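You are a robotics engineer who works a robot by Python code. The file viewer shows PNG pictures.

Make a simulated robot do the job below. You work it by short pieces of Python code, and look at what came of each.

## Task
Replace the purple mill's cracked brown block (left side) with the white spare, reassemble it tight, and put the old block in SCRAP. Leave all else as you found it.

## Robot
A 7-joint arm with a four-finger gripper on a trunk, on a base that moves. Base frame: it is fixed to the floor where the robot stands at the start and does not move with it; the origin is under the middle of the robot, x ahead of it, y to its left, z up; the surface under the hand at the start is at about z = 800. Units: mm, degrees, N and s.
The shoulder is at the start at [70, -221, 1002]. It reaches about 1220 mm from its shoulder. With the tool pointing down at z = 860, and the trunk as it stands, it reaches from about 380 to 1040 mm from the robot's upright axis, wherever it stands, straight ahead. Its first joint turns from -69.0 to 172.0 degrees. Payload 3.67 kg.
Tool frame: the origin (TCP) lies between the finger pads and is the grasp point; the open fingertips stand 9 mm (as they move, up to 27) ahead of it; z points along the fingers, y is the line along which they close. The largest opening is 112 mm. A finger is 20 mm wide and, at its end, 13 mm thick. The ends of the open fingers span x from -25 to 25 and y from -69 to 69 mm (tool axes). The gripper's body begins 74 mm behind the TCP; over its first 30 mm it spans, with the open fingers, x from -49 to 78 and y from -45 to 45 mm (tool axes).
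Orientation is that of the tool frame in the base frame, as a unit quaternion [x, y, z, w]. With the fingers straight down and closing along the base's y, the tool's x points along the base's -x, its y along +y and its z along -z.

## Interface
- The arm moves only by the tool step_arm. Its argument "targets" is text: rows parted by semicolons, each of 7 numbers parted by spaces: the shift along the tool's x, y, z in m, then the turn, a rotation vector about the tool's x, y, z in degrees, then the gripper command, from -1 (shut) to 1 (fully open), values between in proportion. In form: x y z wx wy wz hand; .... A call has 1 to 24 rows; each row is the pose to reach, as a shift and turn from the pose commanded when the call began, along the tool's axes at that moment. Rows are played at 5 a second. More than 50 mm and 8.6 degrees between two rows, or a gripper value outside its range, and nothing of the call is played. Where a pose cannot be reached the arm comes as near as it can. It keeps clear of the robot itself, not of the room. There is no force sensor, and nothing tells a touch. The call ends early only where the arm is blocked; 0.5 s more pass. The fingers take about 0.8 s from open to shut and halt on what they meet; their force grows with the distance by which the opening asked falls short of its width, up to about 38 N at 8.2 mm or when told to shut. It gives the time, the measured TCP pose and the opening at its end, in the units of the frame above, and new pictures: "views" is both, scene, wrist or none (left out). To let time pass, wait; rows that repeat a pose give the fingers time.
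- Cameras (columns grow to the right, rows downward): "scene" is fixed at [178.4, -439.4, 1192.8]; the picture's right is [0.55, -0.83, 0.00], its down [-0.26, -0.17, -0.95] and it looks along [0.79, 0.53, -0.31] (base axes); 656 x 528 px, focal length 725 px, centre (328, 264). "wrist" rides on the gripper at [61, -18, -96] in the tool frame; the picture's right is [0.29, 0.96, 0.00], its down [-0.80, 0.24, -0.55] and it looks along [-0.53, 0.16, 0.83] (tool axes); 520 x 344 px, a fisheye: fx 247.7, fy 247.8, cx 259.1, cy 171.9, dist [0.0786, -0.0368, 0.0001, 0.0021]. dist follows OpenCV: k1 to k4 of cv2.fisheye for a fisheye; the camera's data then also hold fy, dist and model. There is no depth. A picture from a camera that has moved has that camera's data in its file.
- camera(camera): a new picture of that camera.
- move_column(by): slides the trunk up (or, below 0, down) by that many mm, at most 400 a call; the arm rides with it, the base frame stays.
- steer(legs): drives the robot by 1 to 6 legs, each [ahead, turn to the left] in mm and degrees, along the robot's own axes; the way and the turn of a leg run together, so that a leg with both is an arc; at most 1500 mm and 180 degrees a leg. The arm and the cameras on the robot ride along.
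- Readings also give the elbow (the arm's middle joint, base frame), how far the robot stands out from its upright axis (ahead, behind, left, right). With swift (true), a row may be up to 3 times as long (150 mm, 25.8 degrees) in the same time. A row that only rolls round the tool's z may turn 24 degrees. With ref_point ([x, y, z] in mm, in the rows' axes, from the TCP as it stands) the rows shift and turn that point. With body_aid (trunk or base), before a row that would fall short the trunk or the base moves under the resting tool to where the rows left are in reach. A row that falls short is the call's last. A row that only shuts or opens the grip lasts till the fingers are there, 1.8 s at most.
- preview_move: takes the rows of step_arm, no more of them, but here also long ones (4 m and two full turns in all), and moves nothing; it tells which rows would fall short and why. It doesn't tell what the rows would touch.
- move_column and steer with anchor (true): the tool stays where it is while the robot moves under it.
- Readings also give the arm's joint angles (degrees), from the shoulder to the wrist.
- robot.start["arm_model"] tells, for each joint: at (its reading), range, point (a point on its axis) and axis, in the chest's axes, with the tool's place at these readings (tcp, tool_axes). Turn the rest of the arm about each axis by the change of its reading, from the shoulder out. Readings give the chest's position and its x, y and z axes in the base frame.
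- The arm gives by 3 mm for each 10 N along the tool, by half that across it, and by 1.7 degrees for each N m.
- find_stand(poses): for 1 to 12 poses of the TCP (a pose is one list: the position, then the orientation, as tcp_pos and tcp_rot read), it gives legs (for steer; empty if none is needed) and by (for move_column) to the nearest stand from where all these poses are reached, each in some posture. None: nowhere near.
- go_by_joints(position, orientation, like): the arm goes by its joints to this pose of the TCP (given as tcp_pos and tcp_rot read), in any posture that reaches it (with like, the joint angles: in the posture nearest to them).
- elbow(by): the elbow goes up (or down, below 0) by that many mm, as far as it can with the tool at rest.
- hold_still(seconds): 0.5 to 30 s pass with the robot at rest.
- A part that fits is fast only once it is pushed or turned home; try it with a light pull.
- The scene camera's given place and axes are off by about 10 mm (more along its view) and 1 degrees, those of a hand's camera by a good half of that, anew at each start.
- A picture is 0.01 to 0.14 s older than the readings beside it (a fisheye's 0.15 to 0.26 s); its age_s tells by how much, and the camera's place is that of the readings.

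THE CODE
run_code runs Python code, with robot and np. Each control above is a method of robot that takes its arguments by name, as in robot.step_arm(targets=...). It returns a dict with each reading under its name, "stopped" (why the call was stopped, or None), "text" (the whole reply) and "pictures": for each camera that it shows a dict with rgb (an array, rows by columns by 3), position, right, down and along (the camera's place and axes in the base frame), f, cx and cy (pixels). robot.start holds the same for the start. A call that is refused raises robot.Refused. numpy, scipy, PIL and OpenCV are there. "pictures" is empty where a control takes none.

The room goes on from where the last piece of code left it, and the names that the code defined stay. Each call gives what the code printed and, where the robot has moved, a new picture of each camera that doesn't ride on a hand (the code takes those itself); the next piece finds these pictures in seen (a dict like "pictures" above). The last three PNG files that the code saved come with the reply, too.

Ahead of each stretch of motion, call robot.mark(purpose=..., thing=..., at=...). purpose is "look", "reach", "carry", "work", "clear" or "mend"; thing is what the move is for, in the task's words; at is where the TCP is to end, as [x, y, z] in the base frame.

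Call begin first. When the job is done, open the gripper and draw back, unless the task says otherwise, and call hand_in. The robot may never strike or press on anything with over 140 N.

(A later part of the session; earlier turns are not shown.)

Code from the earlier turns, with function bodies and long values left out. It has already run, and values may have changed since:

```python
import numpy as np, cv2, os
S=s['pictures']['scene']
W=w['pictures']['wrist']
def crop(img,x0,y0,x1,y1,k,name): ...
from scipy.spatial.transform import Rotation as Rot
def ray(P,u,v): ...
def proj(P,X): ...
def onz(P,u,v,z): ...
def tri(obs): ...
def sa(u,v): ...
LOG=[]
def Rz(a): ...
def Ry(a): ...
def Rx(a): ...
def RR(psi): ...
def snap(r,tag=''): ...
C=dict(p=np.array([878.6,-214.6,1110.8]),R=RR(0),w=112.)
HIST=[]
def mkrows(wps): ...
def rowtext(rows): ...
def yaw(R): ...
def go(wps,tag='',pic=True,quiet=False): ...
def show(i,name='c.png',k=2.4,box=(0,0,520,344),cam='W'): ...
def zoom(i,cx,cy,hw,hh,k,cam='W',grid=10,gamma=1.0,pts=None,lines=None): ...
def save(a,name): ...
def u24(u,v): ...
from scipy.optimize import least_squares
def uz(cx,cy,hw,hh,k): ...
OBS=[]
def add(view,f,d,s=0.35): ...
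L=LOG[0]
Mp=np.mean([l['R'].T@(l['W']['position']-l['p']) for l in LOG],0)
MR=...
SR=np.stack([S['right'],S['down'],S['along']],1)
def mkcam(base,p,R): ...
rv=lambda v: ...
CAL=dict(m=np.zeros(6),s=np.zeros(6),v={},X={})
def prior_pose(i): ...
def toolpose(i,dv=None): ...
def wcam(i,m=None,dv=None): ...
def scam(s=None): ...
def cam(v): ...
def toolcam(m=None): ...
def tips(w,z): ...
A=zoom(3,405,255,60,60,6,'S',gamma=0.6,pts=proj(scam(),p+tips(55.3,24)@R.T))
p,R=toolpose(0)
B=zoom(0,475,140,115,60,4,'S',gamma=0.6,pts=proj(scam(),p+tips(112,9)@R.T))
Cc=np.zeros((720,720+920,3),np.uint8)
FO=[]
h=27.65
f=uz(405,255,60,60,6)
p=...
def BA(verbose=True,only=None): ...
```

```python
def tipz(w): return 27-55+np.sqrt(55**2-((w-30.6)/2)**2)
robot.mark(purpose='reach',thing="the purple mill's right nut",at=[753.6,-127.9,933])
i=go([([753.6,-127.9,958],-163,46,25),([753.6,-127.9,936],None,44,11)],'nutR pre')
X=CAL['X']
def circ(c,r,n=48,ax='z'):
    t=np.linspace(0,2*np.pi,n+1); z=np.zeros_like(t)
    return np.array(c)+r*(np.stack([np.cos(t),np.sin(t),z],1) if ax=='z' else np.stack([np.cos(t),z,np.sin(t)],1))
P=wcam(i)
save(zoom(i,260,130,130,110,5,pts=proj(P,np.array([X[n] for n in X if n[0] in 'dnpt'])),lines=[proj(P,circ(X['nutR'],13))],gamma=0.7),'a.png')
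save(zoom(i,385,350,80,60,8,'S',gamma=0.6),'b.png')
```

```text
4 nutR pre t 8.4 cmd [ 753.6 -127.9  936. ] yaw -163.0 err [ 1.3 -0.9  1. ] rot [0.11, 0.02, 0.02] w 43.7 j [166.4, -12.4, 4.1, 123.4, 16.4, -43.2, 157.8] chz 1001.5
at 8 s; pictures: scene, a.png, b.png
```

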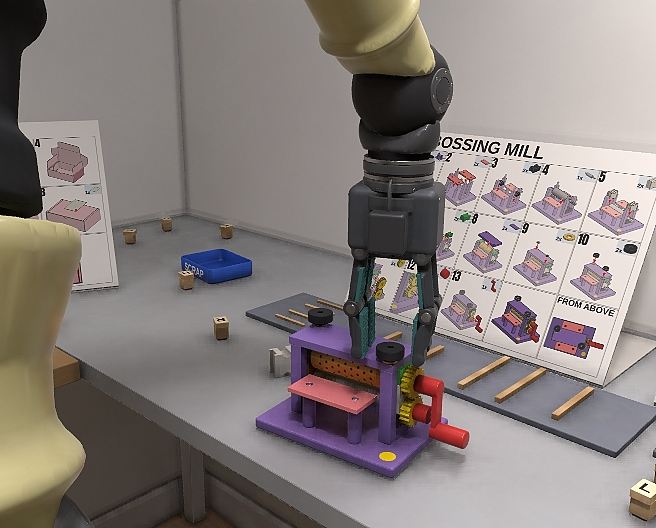

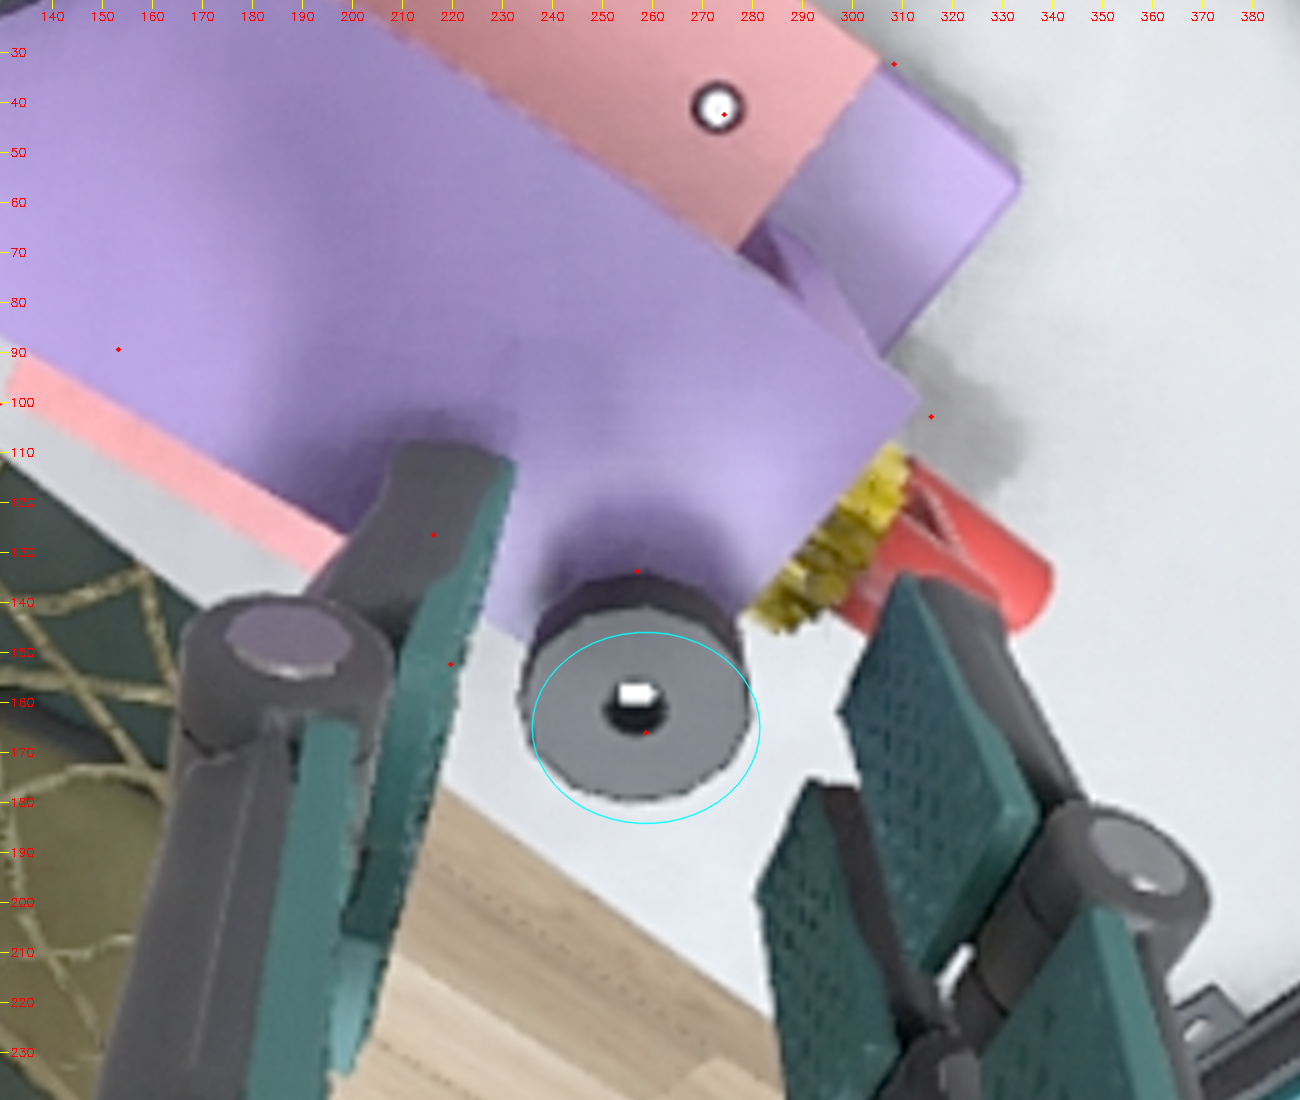

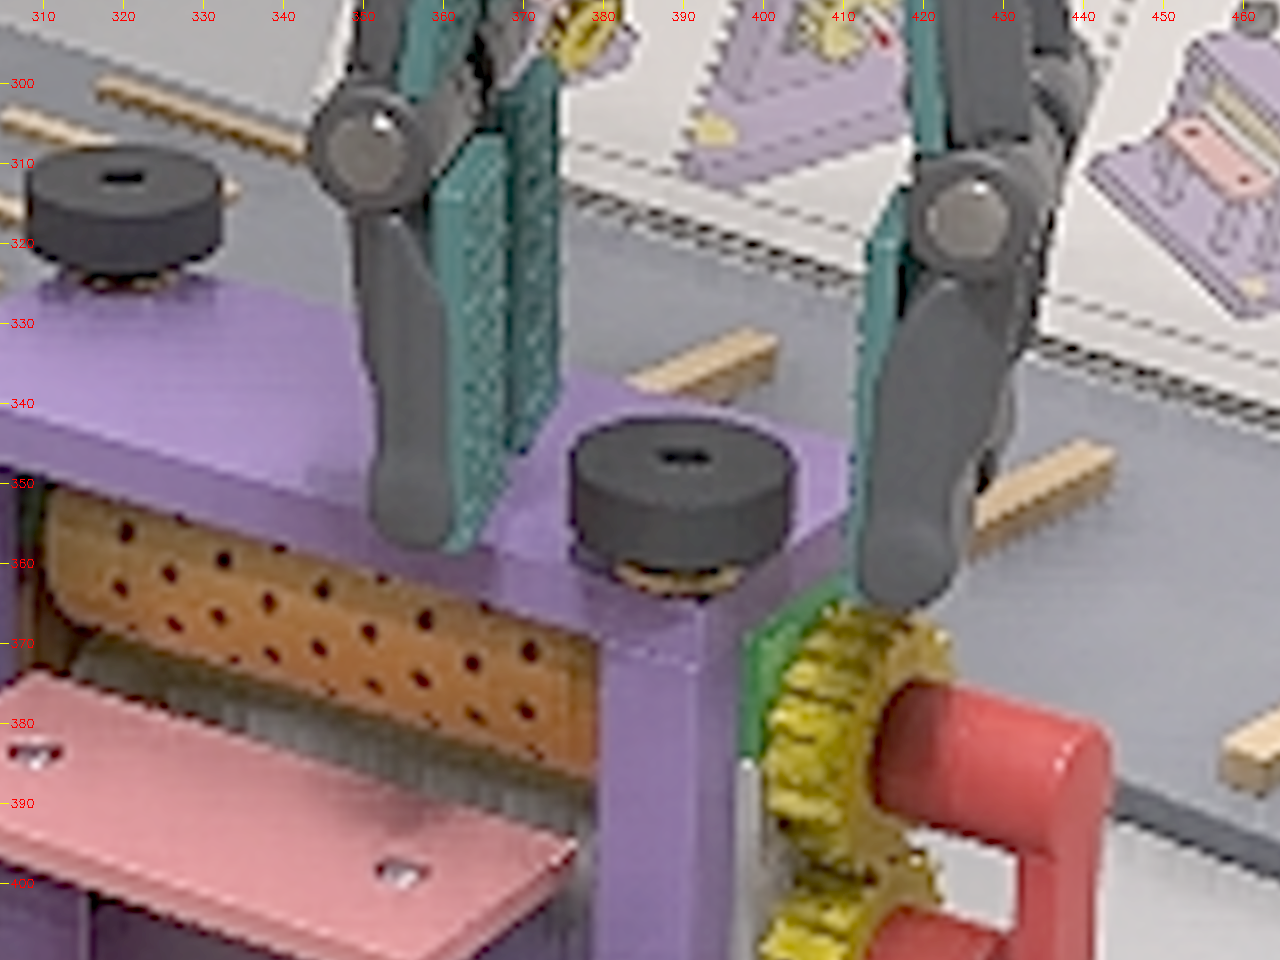

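```python
add(4,uz(260,130,130,110,5),dict(pBR=(718,107),nutR=(635,706),topBR=(921,398),tBRo=(882,61)))
BA(only=['dot','nutR','nutL','topBR','topFL','pBR','pFR','pFL','pBL','l2a'])
p,R=toolpose(4); print(p,R.T@(CAL['X']['nutR']-p))
A=zoom(4,385,350,80,60,8,'S',gamma=0.6,pts=proj(scam(),p+tips(43.7,26.6)@R.T)); save(A,'b.png')
P=wcam(4);X=CAL['X']
save(zoom(4,260,130,130,110,5,pts=np.vstack([proj(P,np.array([X[n] for n in X if n[0] in 'dnpt'])),proj(toolcam(),tips(43.7,26.6))]),lines=[proj(P,circ(X['nutR'],13))],gamma=0.7),'a.png')
print(LOG[4]['W']['age_s'])
for h in HIST: print(h[0],h[1],h[4],h[8])
```

```text
rms 0.67 m [13.21, -3.98, -1.84, -0.16, -0.7, 0.17] [0.35, 0.41, 0.54, 0.11, 0.12, 0.16] s [4.58, 8.86, 0.49, 0.09, -1.04, -0.19] tips [ 9.  25.8]
0 [0.45, 0.92, -0.77, 0.05, -0.07, -0.04]
1 [1.18, 0.5, -3.26, 0.03, 0.04, -0.05]
2 [-0.05, 0.42, 0.12, -0.01, -0.04, -0.08]
3 [0.08, -0.03, -0.38, 0.01, 0.03, 0.07]
4 [-0.28, -0.78, 0.95, 0.0, -0.02, 0.0]
dot [ 728.7 -141.7  812.7] [0.5 0.5 1.1]
l2a [ 904.4 -185.2  812.3] [0.9 0.7 1.5]
nutL [794.3 -18.6 913.9] [0.6 0.6 1.1]
nutR [ 754.  -127.1  913.9] [0.4 0.4 0.8]
pBL [812.6 -46.1 859. ] [0.5 0.5 1.7]
pBR [ 811.1 -101.9  859.4] [0.4 0.4 1.4]
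pFL [736.8 -44.4 858.9] [0.5 0.5 1.1]
pFR [ 735.5 -100.1  859. ] [0.4 0.4 1. ]
topBR [ 799.2 -136.   899.5] [0.3 0.4 0.9]
topFL [749.2  -9.4 899.1] [0.6 0.7 1.1]
[ 753.7 -128.9  937.3] [ 0.8 -1.7 23.3]
0.229
in1 [ 812. -150. 1030.] [812.4, -149.4, 1028.3] [178.4, 0.7, 1002.4]
in2 [ 783. -126.  985.] [784.8, -126.7, 985.4] [178.3, 0.6, 1002.0]
nutR pre [ 753.6 -127.9  936. ] [754.9, -128.8, 937.0] [178.3, 0.6, 1001.5]
at 8 s; pictures: b.png, a.png
```

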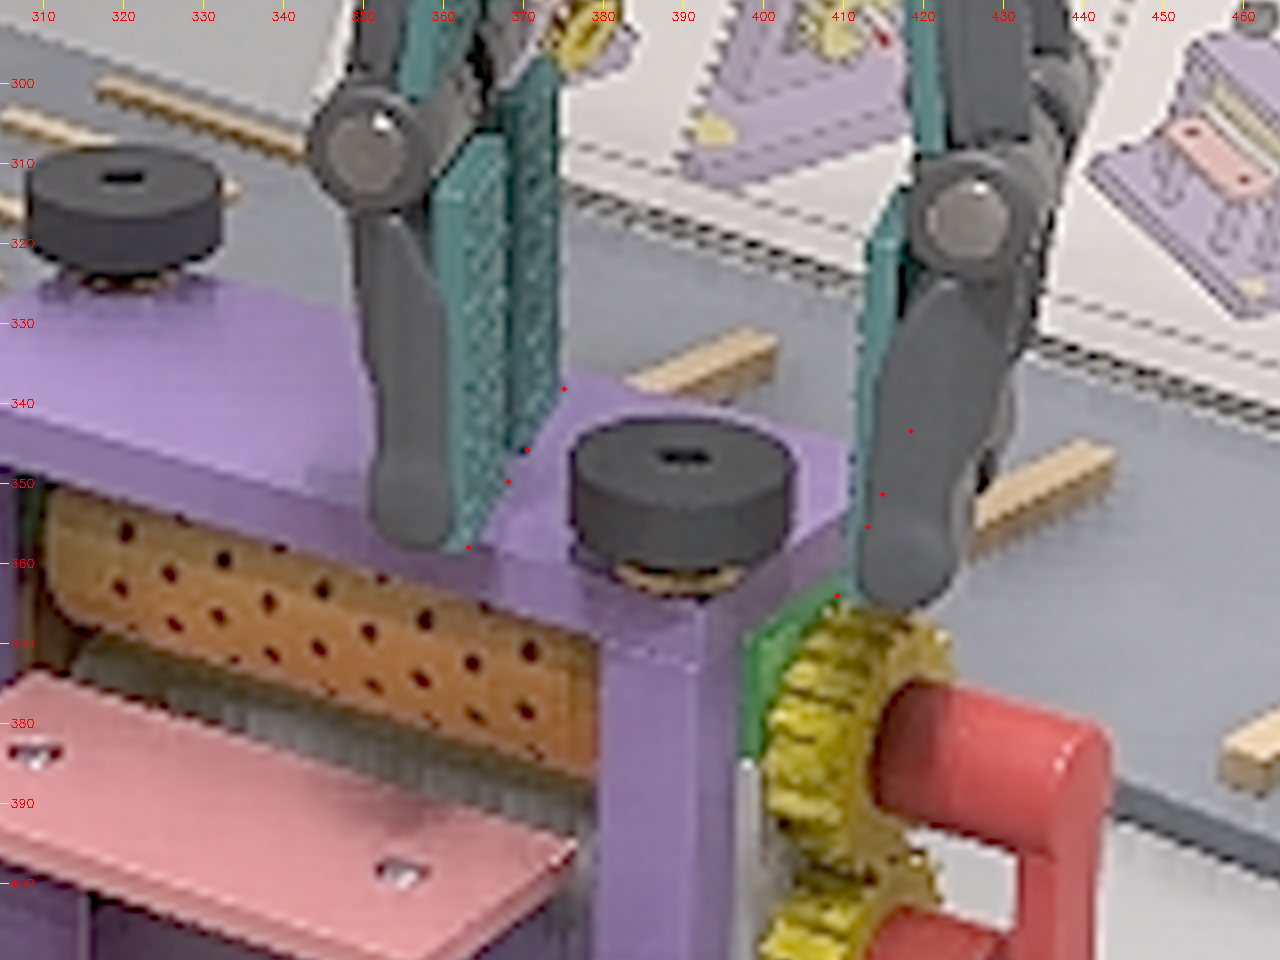

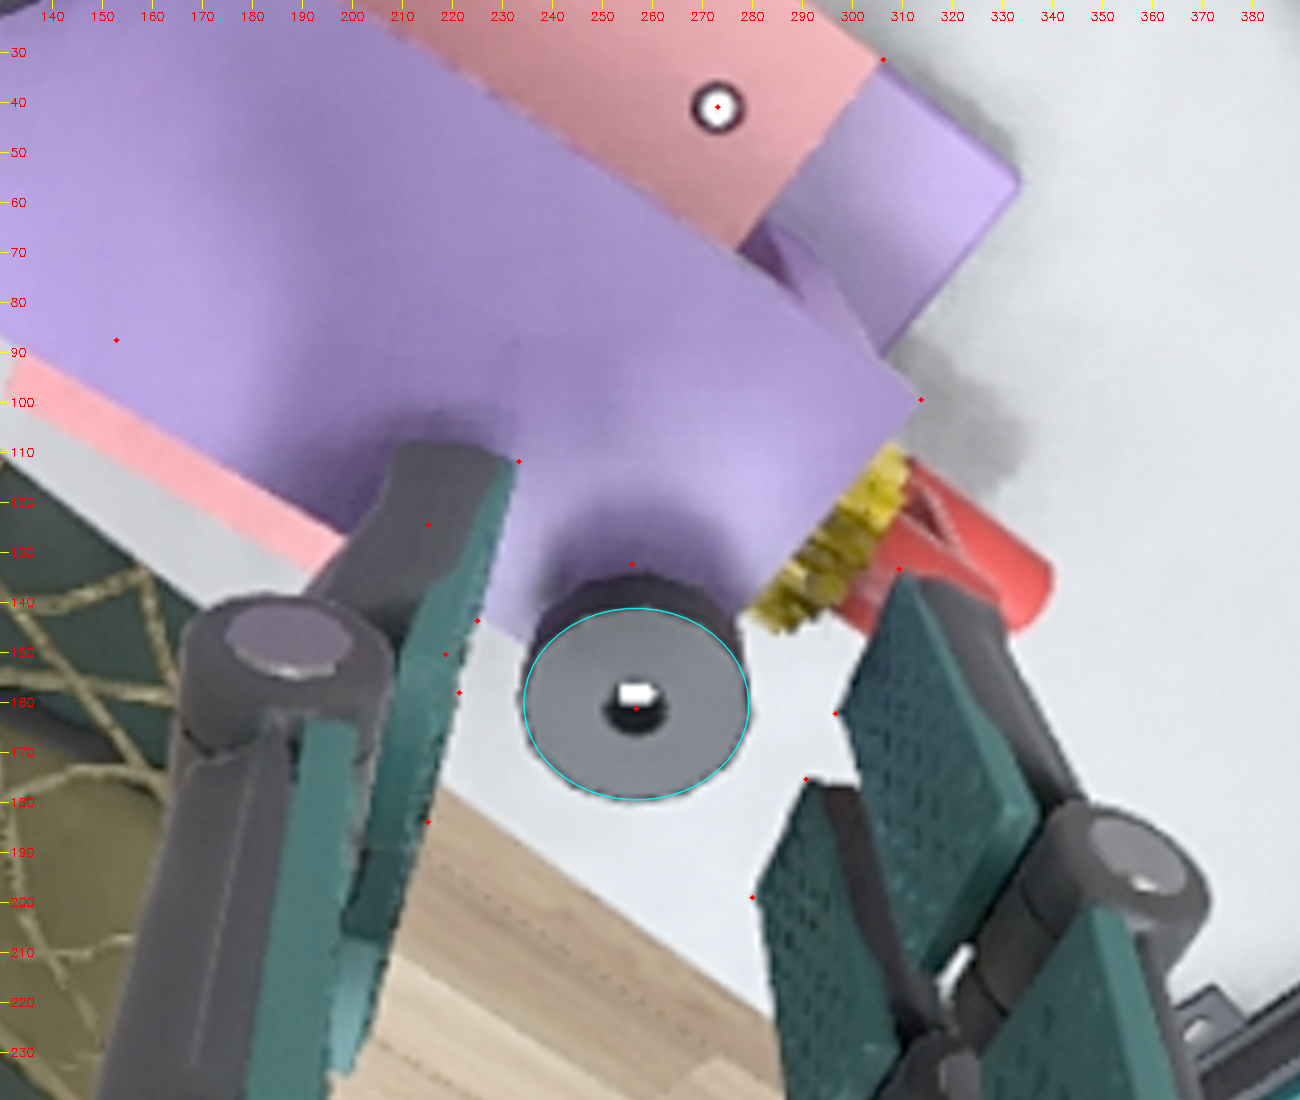

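```python
AM=robot.start['arm_model']
def FK(j):
    T=np.eye(4)
    for k in range(7):
        a=np.array(AM['axis'][k]); a=a/np.linalg.norm(a); q=np.array(AM['point'][k]); R=rv(a*(j[k]-AM['at'][k]))
        M=np.eye(4); M[:3,:3]=R; M[:3,3]=q-R@q; T=T@M
    return T[:3,:3]@np.array(AM['tcp'])+T[:3,3]+np.array([178.3,0.6,1002.0]), T[:3,:3]@np.array(AM['tool_axes']).T
print(FK(LOG[1]['j'])[0])
for h in HIST:
    p,R=FK(h[7]); print(h[0],'fk-cmd',p-h[1],Rot.from_matrix(R@h[2].T).as_rotvec(degrees=True).round(2).tolist(),'read-cmd',np.array(h[4])-h[1])
print(C['last']['text'])
w2=robot.camera(camera='wrist')['pictures']['wrist']
a=cv2.cvtColor(LOG[4]['W']['rgb'],cv2.COLOR_RGB2GRAY).astype(np.float32); b=cv2.cvtColor(w2['rgb'],cv2.COLOR_RGB2GRAY).astype(np.float32)
print(cv2.phaseCorrelate(a[10:110,230:340],b[10:110,230:340]),np.abs(a-b).mean(),w2['age_s'],w2['position'],LOG[4]['W']['position'])
```

```text
[ 879.9 -212.4 1111.4]
in1 fk-cmd [ 1.2  1.6 -1. ] [-0.0, -0.2, -0.14] read-cmd [ 0.4  0.6 -1.7]
in2 fk-cmd [1.4 0.9 1. ] [-0.14, 0.05, 0.04] read-cmd [ 1.8 -0.7  0.4]
nutR pre fk-cmd [1.6 1.  2.4] [0.08, 0.14, 0.08] read-cmd [ 1.3 -0.9  1. ]
time: 8.4
tcp_pos: [754.9, -128.8, 937.0]
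tcp_rot: [0.989, 0.148, 0.0, -0.001]
gripper_width: 43.7
joint angles: [166.4, -12.4, 4.1, 123.4, 16.4, -43.2, 157.8]
elbow: [400.3, -105.9, 1487.3]
joints allow a turn about the tool's z of: [0.0, -360.0]
trunk travel left (down, up): [-450.0, 390.0]
robot x, y, heading: [177.2, 3.7, -0.1]
stands out: [656.0, 280.0, 300.0, 302.0]
chest position: [178.3, 0.6, 1001.5]
chest axes: [[1.0, -0.0001, -0.0002], [0.0001, 1.0, 0.0002], [0.0002, -0.0002, 1.0]]
((0.002171108619712925, 0.010147669374681811), 0.9906358236471812) 8.498222 0.229 [ 808.3  -93.7 1034.3] [ 808.3  -93.7 1034.3]
at 8 s; pictures: none, as the robot has not moved
```

```python
OFF=np.array([1.3,2.0,0.6])
def fk(j):
    p,R=FK(j); return p-OFF,R
def prior_pose(i):
    l=LOG[i]; p,R=fk(l['j'])
    if i==0: p=p-np.array([177.5,0,0])
    return p,R
import inspect
def BA(verbose=True,only=None):
    views=sorted({o[0] for o in OBS if o[0]!='S'}); names=sorted({o[1] for o in OBS if sum(q[1]==o[1] for q in OBS)>1})
    ob=[o for o in OBS if o[1] in names]
    X0=[CAL['X'][n] if n in CAL['X'] else tri([(cam(o[0]),*o[2]) for o in ob if o[1]==n])[0] for n in names]
    x0=np.concatenate([CAL['m'],CAL['s']]+[CAL['v'].get(v,np.zeros(6)) for v in views]+X0+[[9,26]]); nv=len(views)
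    grp={v:[o for o in ob if o[0]==v] for v in views+['S']}
    gi={v:(np.array([names.index(o[1]) for o in g]),np.array([o[2] for o in g]),np.array([o[3] for o in g])) for v,g in grp.items() if g}
    PP={v:prior_pose(v) for v in views}
    def tp(v,x):
        dv=x[12+6*views.index(v):][:6]; return PP[v][0]+dv[:3],rv(dv[3:])@PP[v][1]
    def f(x):
        m,s=x[:6],x[6:12]; X=x[12+6*nv:-2].reshape(-1,3); tz=x[-2:]; res=[]; T=toolcam(m); Sc=scam(s); Rm=rv(m[3:])@MR
        for v,(ix,uv,sg) in gi.items():
            if v=='S': P=Sc
            else:
                p,R=tp(v,x); P=mkcam(W,p+R@(Mp+m[:3]),R@Rm)
            res.append(((proj(P,X[ix])-uv)/sg[:,None]).ravel())
        res+= [m/np.array([7,7,7,.6,.6,.6]),s/np.array([12,12,12,1,1,1]),[(tz[0]-9)/0.4]]
        for k,v in enumerate(views):
            sg=np.array([.35,.35,.35,.06,.06,.06]) if v else np.array([4,2,.35,.06,.06,.2])
            res.append(x[12+6*k:][:6]/sg)
        for c,i,xy,kz,uv in FO:
            q=np.array([*xy,tz[kz]])
            if c=='T': res.append((proj(T,q)-uv)/0.8)
            else:
                p,R=tp(i,x); res.append((proj(Sc,p+R@q)-uv)/0.7)
        return np.concatenate(res)
    o=least_squares(f,x0,loss='soft_l1',f_scale=2,max_nfev=30); x=o.x
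    cov=np.linalg.inv(o.jac.T@o.jac); sd=np.sqrt(np.diag(cov))
    CAL['m'],CAL['s']=x[:6],x[6:12]
    for k,v in enumerate(views): CAL['v'][v]=x[12+6*k:][:6]
    for k,n in enumerate(names): CAL['X'][n]=x[12+6*nv+3*k:][:3]
    if verbose:
        print('rms',np.sqrt(np.mean(o.fun**2)).round(2),'m',x[:6].round(2).tolist(),sd[:6].round(2).tolist(),'s',x[6:12].round(2).tolist(),'tips',x[-2:])
        for v in views: print(v,CAL['v'][v].round(2).tolist())
        for k,n in enumerate(names):
            if only is None or n in only: print(n,CAL['X'][n],sd[12+6*nv+3*k:][:3])
        for q in ob:
            e=proj(cam(q[0]),CAL['X'][q[1]])-q[2]
            if np.linalg.norm(e)>1: print('big',q[0],q[1],e)
CAL['v']={}
BA(only=['dot','nutR','nutL','topBR','topFL','pBR','pFR','pFL','pBL','l2a'])
p,R=toolpose(4); print(p,R.T@(CAL['X']['nutR']-p))
def go(wps,tag='',pic=True,quiet=False):
    rows=mkrows(wps)
    for k in range(0,len(rows),24):
        ch=rows[k:k+24]
        r=robot.step_arm(targets=rowtext(ch),views='none')
        C['last']=r
        if r['stopped']:
            print('STOPPED',r['text']); C['ch']=ch; raise RuntimeError('stopped')
        C['p'],C['R'],C['w']=ch[-1][0].copy(),ch[-1][1].copy(),ch[-1][2]
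    p,Rm=fk(r['joint angles']); e=p-C['p']; er=Rot.from_matrix(Rm@C['R'].T).as_rotvec(degrees=True); C['e']=e; C['er']=er
    HIST.append((tag,C['p'].copy(),C['R'].copy(),C['w'],r['tcp_pos'],r['tcp_rot'],r['gripper_width'],r['joint angles'],r['chest position']))
    i=None
    if pic:
        i=snap(r,tag); LOG[i]['cp']=C['p'].copy(); LOG[i]['cR']=C['R'].copy()
    if not quiet: print(i,tag,'t',r['time'],'cmd',C['p'],'yaw %.1f'%yaw(C['R']),'fk',p,'e',e,'er',np.round(er,2).tolist(),'rd',np.array(r['tcp_pos'])-C['p'],'w',r['gripper_width'],'j7',r['joint angles'][6],'chz',r['chest position'][2],r['trunk travel left (down, up)'][0])
    return i
```

```text
rms 0.68 m [12.92, -3.7, -2.06, -0.05, -0.56, 0.21] [0.33, 0.37, 0.52, 0.09, 0.09, 0.15] s [5.14, 9.8, 3.91, 0.09, -0.78, -0.31] tips [ 9.  25.7]
0 [1.19, 0.62, -0.21, 0.01, 0.01, -0.06]
1 [0.42, -0.18, -1.01, -0.04, -0.01, -0.04]
2 [-0.15, 0.47, 0.63, 0.0, -0.04, -0.02]
3 [0.24, 0.21, -0.14, 0.02, -0.01, 0.06]
4 [-0.6, -0.57, 0.59, -0.0, -0.0, -0.0]
dot [ 728.2 -141.9  813.7] [0.5 0.5 1.1]
l2a [ 903.8 -185.7  812.5] [0.8 0.6 1.3]
nutL [793.8 -19.5 915. ] [0.5 0.6 1. ]
nutR [ 753.5 -127.5  915.1] [0.4 0.3 0.8]
pBL [812.  -46.6 860.1] [0.5 0.5 1.6]
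pBR [ 810.5 -102.3  860.1] [0.3 0.3 1.3]
pFL [736.3 -44.9 860.1] [0.5 0.5 1.1]
pFR [ 735.1 -100.5  860. ] [0.4 0.4 1. ]
topBR [ 798.7 -136.5  900.3] [0.3 0.3 0.8]
topFL [748.8 -10.  900.4] [0.6 0.6 1.1]
[ 753.3 -129.4  938.4] [ 0.8 -1.8 23.3]
at 8 s; pictures: none, as the robot has not moved
```

```python
robot.mark(purpose='reach',thing="the purple mill's right nut",at=[753.5,-127.5,932])
i=go([([753.6,-126.4,931],None,32,4)],'nutR down')
p,R=toolpose(i); print(R.T@(CAL['X']['nutR']-p))
if np.linalg.norm((CAL['X']['nutR']-p)[:2])<1.3:
    i=go([(None,None,14,4)],'nutR grip')
P=wcam(i);X=CAL['X']
save(zoom(i,260,130,130,110,5,pts=proj(P,np.array([X[n] for n in X if n[0] in 'dnpt'])),lines=[proj(P,circ(X['nutR'],13))],gamma=0.7),'a.png')
save(zoom(i,365,395,115,90,5,'S',gamma=0.7,pts=proj(scam(),np.array([X[n] for n in X if n[0] in 'dnpt']))),'b.png')
```

```text
5 nutR down t 9.1 cmd [ 753.6 -126.4  931. ] yaw -163.0 fk [ 753.9 -126.9  932.4] e [ 0.3 -0.5  1.4] er [0.05, 0.06, 0.05] rd [ 0.7 -0.1  0.5] w 31.4 j7 157.8 chz 1001.6 -450.0
[-0.5  0.5 17.3]
6 nutR grip t 9.7 cmd [ 753.6 -126.4  931. ] yaw -163.0 fk [ 754.1 -127.7  932.6] e [ 0.5 -1.3  1.6] er [0.03, 0.04, -0.04] rd [ 1.1 -0.4  0.8] w 26.2 j7 157.8 chz 1001.6 -450.0
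at 10 s; pictures: scene, a.png, b.png
```

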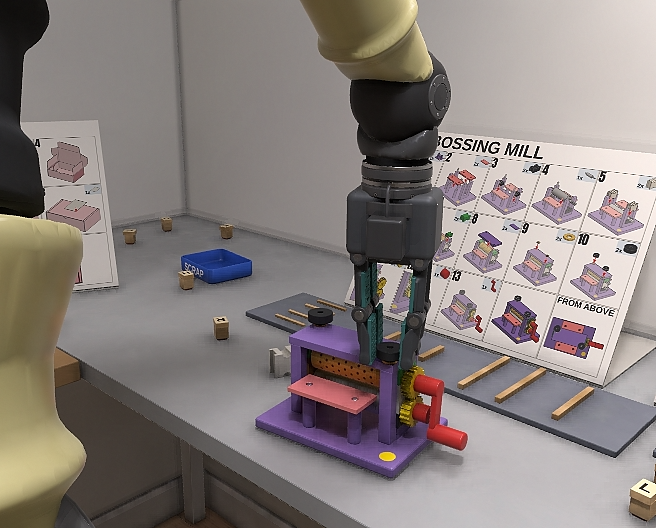

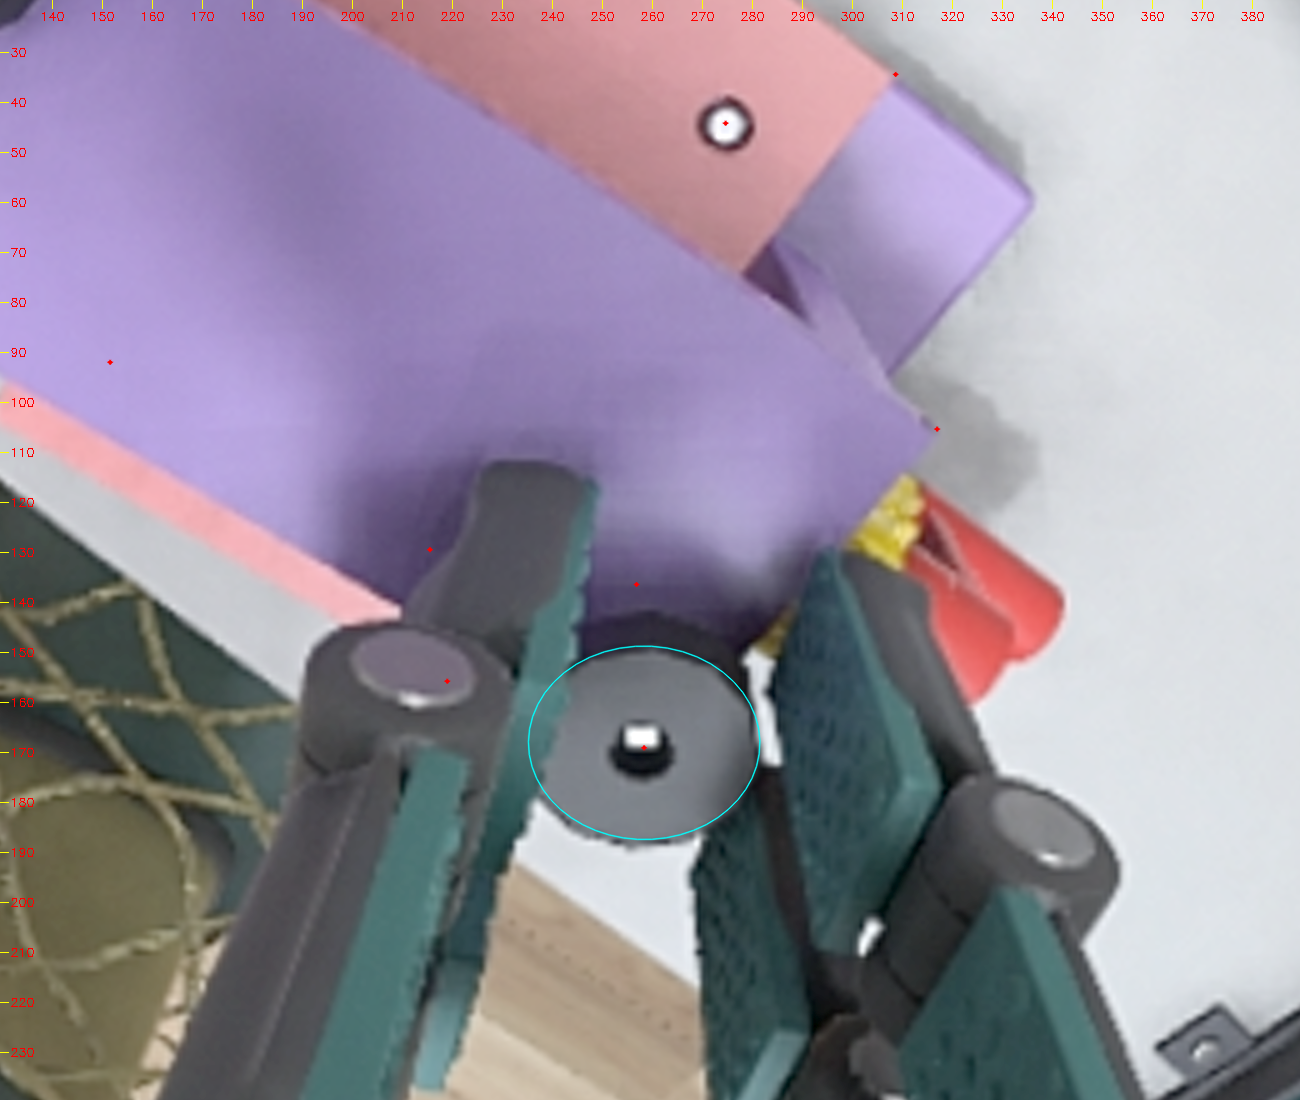

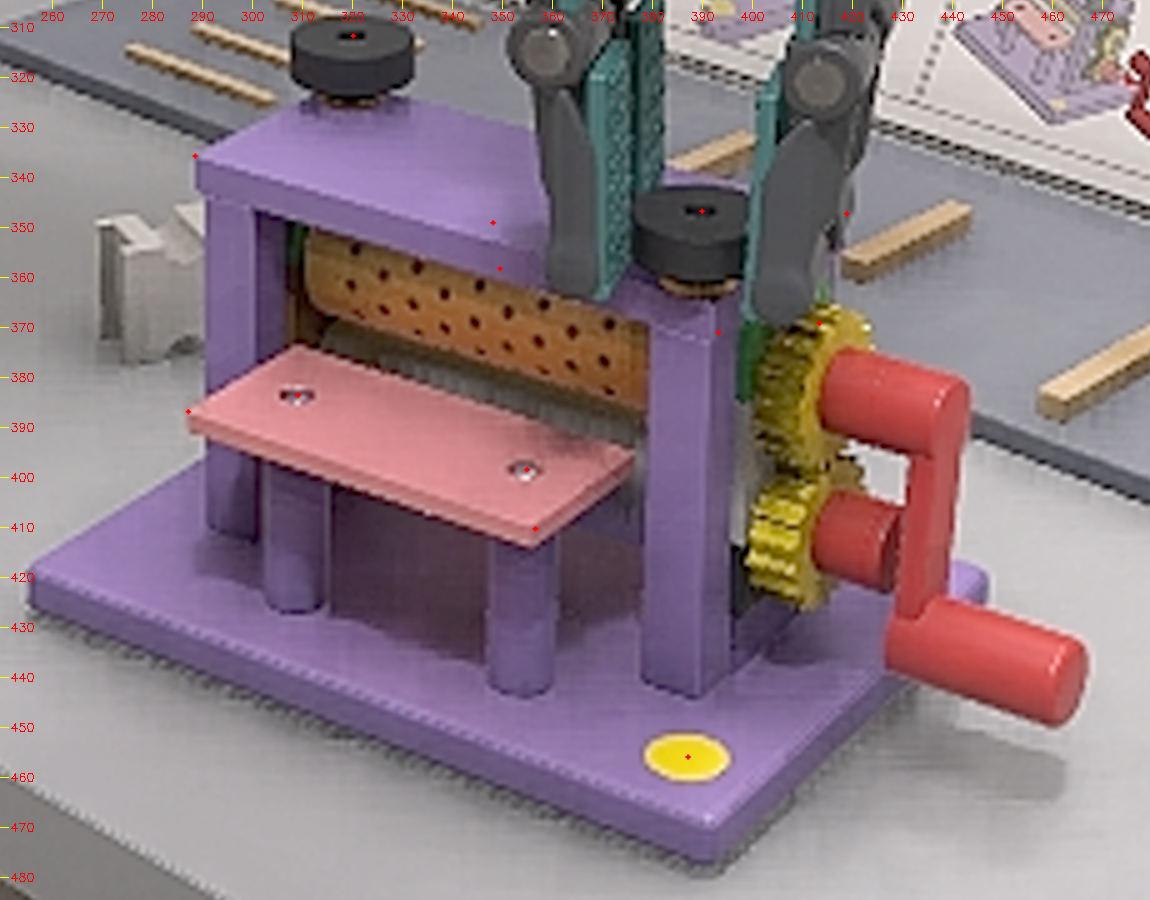

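```python
def gray(a): 
    return cv2.GaussianBlur(a.astype(np.float32),(0,0),0.7)
def match(A,B,uv,h=7,s=7,guess=(0,0)):
    u,v=int(round(uv[0])),int(round(uv[1])); gu,gv=int(round(guess[0])),int(round(guess[1]))
    T=A[v-h:v+h+1,u-h:u+h+1]; I=B[v+gv-h-s:v+gv+h+s+1,u+gu-h-s:u+gu+h+s+1]
    m=cv2.matchTemplate(I,T,cv2.TM_CCOEFF_NORMED); y,x=np.unravel_index(m.argmax(),m.shape)
    if not(0<x<2*s and 0<y<2*s): return None,0
    dx=0.5*(m[y,x-1]-m[y,x+1])/(m[y,x-1]-2*m[y,x]+m[y,x+1]); dy=0.5*(m[y-1,x]-m[y+1,x])/(m[y-1,x]-2*m[y,x]+m[y+1,x])
    return np.array([x-s+dx+gu,y-s+dy+gv]),m.max()
MC=np.array([773.7,-73.5,0])
X0={k:v.copy() for k,v in CAL['X'].items()}
FE=[X0['dot'],X0['pFR'],X0['pFL'],X0['tFRo'],X0['tFLo'],onz(scam(),257,420,812),onz(scam(),391.5,473,808),onz(scam(),354,442,813),onz(scam(),308.5,426,813),onz(scam(),388,443,813)]
def mT(q,P): return (np.asarray(P)-MC)@Rz(q[2]).T+MC+np.array([q[0],q[1],0])
MQ=[np.zeros(3)]
def mill(i,pr=True):
    A=gray(LOG[1]['S']['rgb']);B=gray(LOG[i]['S']['rgb']); Sc=scam(); ob=[]
    for P in FE:
        uv=proj(Sc,P); d,c=match(A,B,uv,guess=proj(Sc,mT(MQ[0],P))-uv)
        if c>0.85: ob.append((P,uv+d))
    Ps=np.array([o[0] for o in ob]); U=np.array([o[1] for o in ob])
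    o=least_squares(lambda q:(proj(Sc,mT(q,Ps))-U).ravel(),MQ[0],loss='soft_l1',f_scale=0.2); MQ[0]=o.x
    if pr: print('mill',o.x.round(2).tolist(),'n',len(ob),'rms %.2f'%np.sqrt(np.mean(o.fun**2)))
    return o.x
for k in (2,4,5,6): mill(k)
robot.mark(purpose='work',thing="the purple mill's right nut",at=[753.5,-127.5,932])
i=go([([753.6,-126.8,931],-139,None,4,8)],'turn24'); mill(i)
save(zoom(i,260,130,130,110,5,gamma=0.7),'a.png')
save(zoom(i,365,395,115,90,5,'S',gamma=0.7),'b.png')
```

```text
mill [0.03, -0.04, -0.01] n 10 rms 0.08
mill [-0.0, -0.01, 0.03] n 10 rms 0.08
mill [0.0, -0.01, 0.04] n 10 rms 0.08
mill [-0.05, 0.09, 0.04] n 10 rms 0.13
7 turn24 t 10.7 cmd [ 753.6 -126.8  931. ] yaw -139.0 fk [ 754.5 -126.7  932.8] e [0.9 0.1 1.8] er [-0.24, 0.03, -0.01] rd [0.  0.9 1.4] w 26.2 j7 143.1 chz 1001.5 -450.0
mill [-0.07, 0.1, 0.04] n 10 rms 0.14
at 11 s; pictures: scene, a.png, b.png
```

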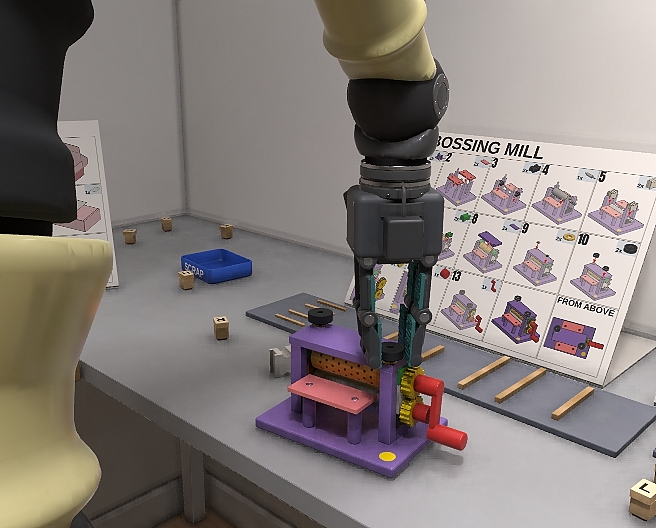

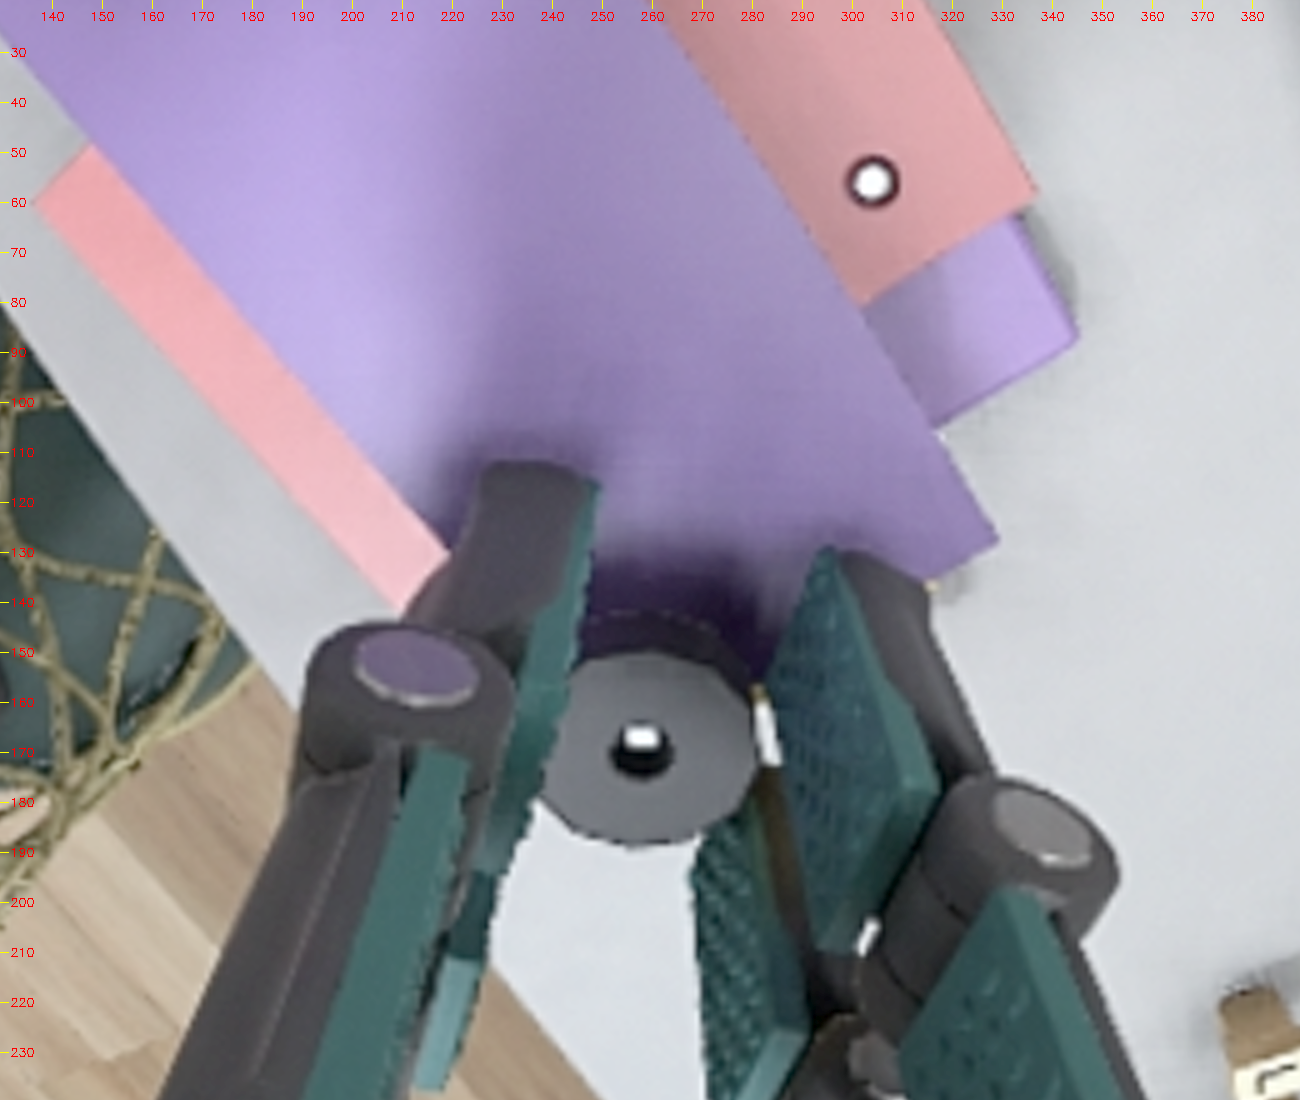

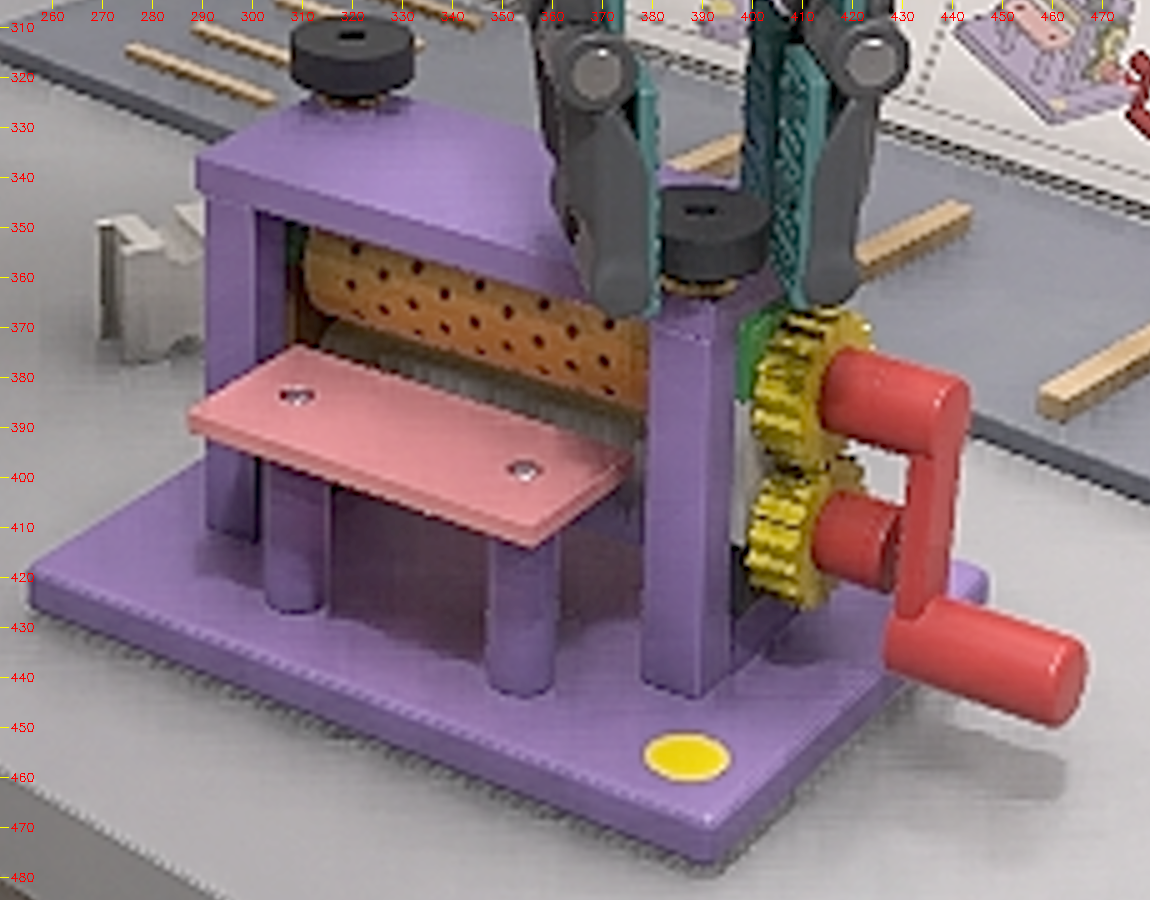

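```python
i=go([([753.5,-126.9,931.5],5,None,4,18)],'turn168'); mill(i)
print(C['last']['text'])
A=np.hstack([zoom(k,258,165,40,35,8,gamma=0.7) for k in (6,i)]); B=np.hstack([zoom(k,390,350,40,35,8,'S',gamma=0.6) for k in (6,i)])
save(np.vstack([A,B]),'a.png'); show(i,'b.png')
```

```text
8 turn168 t 12.7 cmd [ 753.5 -126.9  931.5] yaw 5.0 fk [ 752.8 -128.1  932.2] e [-0.7 -1.2  0.7] er [-0.25, 0.14, 0.28] rd [-1.8  0.6  1.4] w 26.2 j7 46.1 chz 1002.1 -450.0
mill [0.0, -0.05, 0.01] n 6 rms 0.13
time: 12.7
tcp_pos: [751.7, -126.3, 932.9]
tcp_rot: [-0.046, 0.999, -0.002, -0.001]
gripper_width: 26.2
joint angles: [154.2, 24.9, 31.3, 123.7, -43.4, -53.5, 46.1]
elbow: [483.1, -424.5, 1421.2]
joints allow a turn about the tool's z of: [180.0, -240.0]
trunk travel left (down, up): [-450.0, 390.0]
robot x, y, heading: [177.1, 3.7, -0.1]
stands out: [643.0, 280.0, 300.0, 514.0]
chest position: [177.6, 0.9, 1002.1]
chest axes: [[1.0, -0.0002, 0.0006], [0.0002, 1.0, -0.0001], [-0.0006, 0.0001, 1.0]]
at 13 s; pictures: scene, a.png, b.png
```

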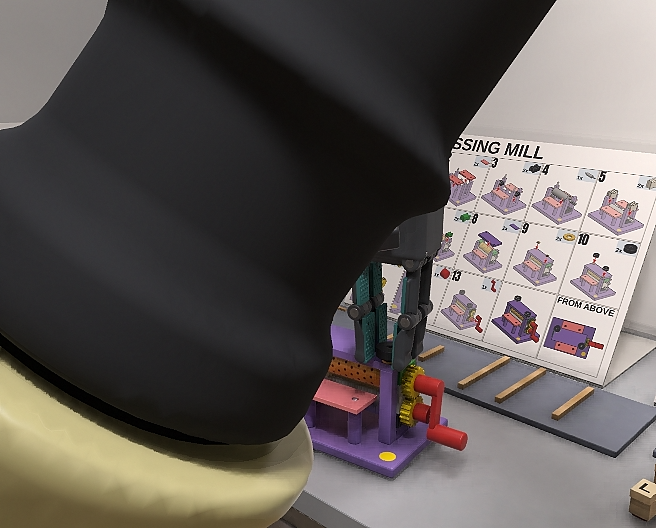

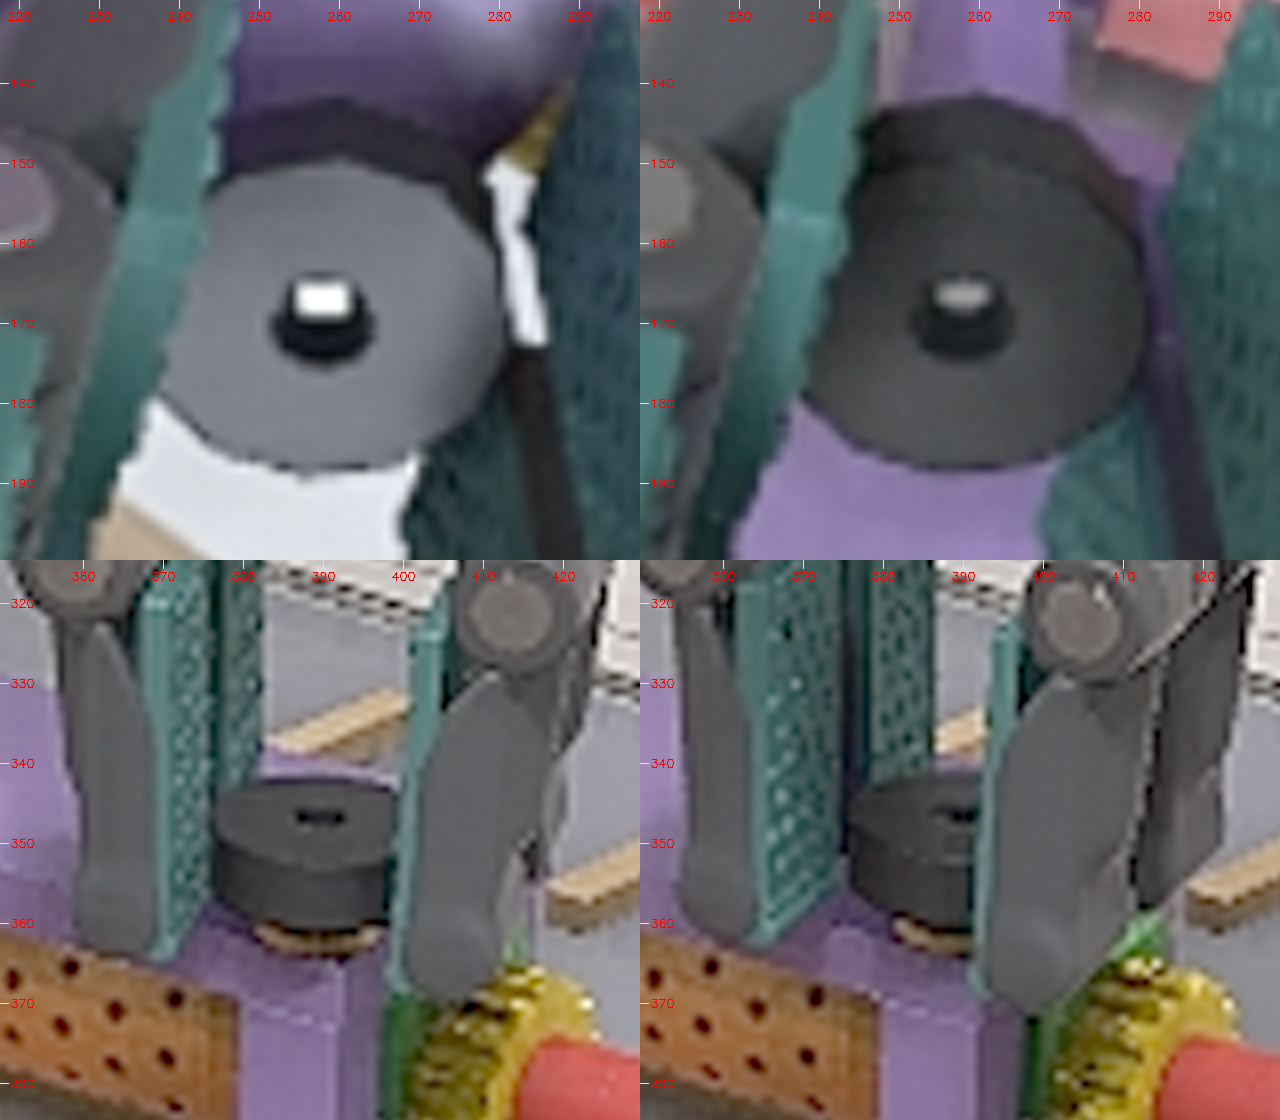

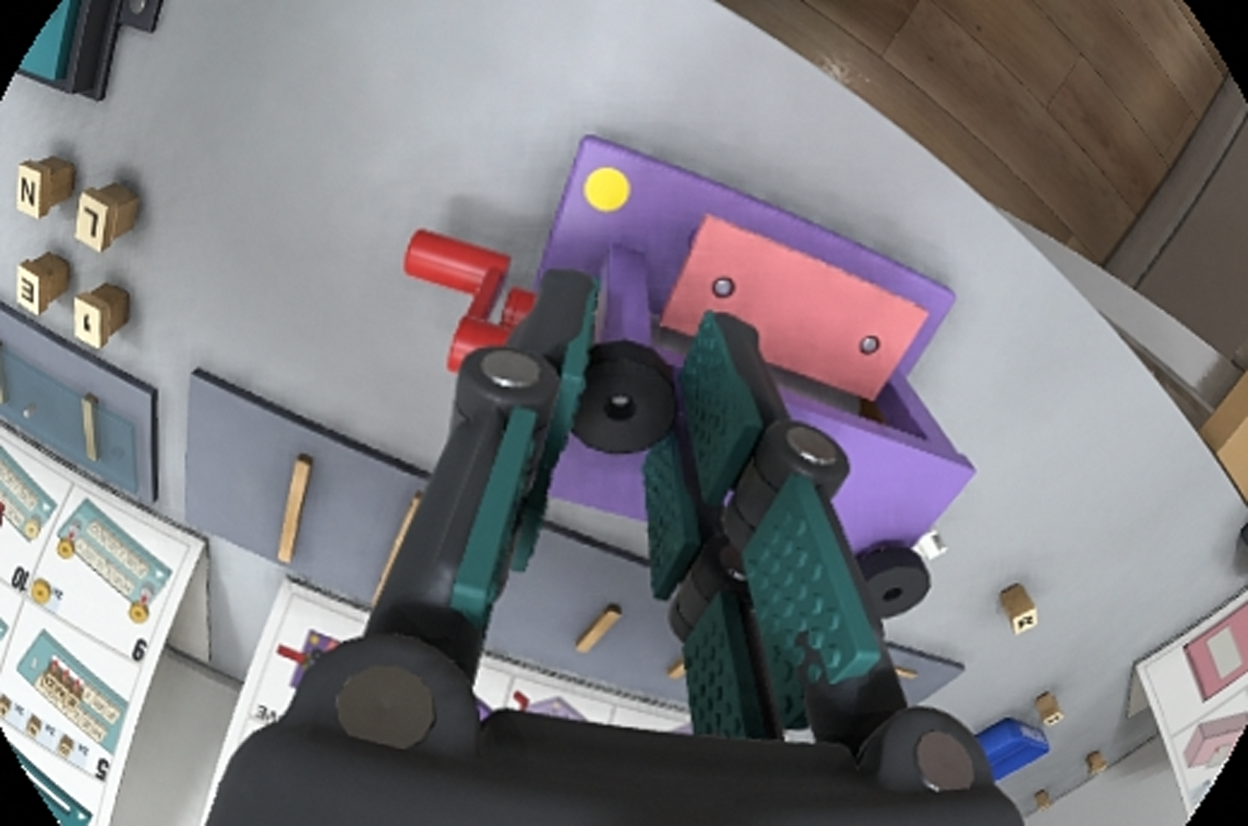

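```python
i=go([([753.7,-126.7,932.0],101,None,4,20),([753.7,-126.7,932.5],197,None,4,20)],'turn360'); mill(i)
print(C['last']['text'])
A=np.hstack([zoom(k,258,165,40,35,8,gamma=0.7) for k in (6,i)]); B=np.hstack([zoom(k,390,350,40,35,8,'S',gamma=0.6) for k in (6,i)])
save(np.vstack([A,B]),'a.png')
```

```text
9 turn360 t 15.3 cmd [ 753.7 -126.7  932.5] yaw -163.0 fk [ 753.4 -127.1  932.7] e [-0.3 -0.4  0.2] er [-0.35, -0.09, 0.28] rd [-0.3  0.3  1. ] w 26.2 j7 -127.0 chz 1001.8 -450.0
Traceback (most recent call last):
  File "code20", line 2, in <module>
    i=go([([753.7,-126.7,932.0],101,None,4,20),([753.7,-126.7,932.5],197,None,4,20)],'turn360'); mill(i)
                                                                                                 ~~~~^^^
  File "code18", line 22, in mill
    o=least_squares(lambda q:(proj(Sc,mT(q,Ps))-U).ravel(),MQ[0],loss='soft_l1',f_scale=0.2); MQ[0]=o.x
  File "code18", line 22, in <lambda>
    o=least_squares(lambda q:(proj(Sc,mT(q,Ps))-U).ravel(),MQ[0],loss='soft_l1',f_scale=0.2); MQ[0]=o.x
                                      ~~^^^^^^
  File "code18", line 14, in mT
    def mT(q,P): return (np.asarray(P)-MC)@Rz(q[2]).T+MC+np.array([q[0],q[1],0])
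                         ~~~~~~~~~~~~~^~~
ValueError: operands could not be broadcast together with shapes (0,) (3,)
at 15 s; pictures: scene
```

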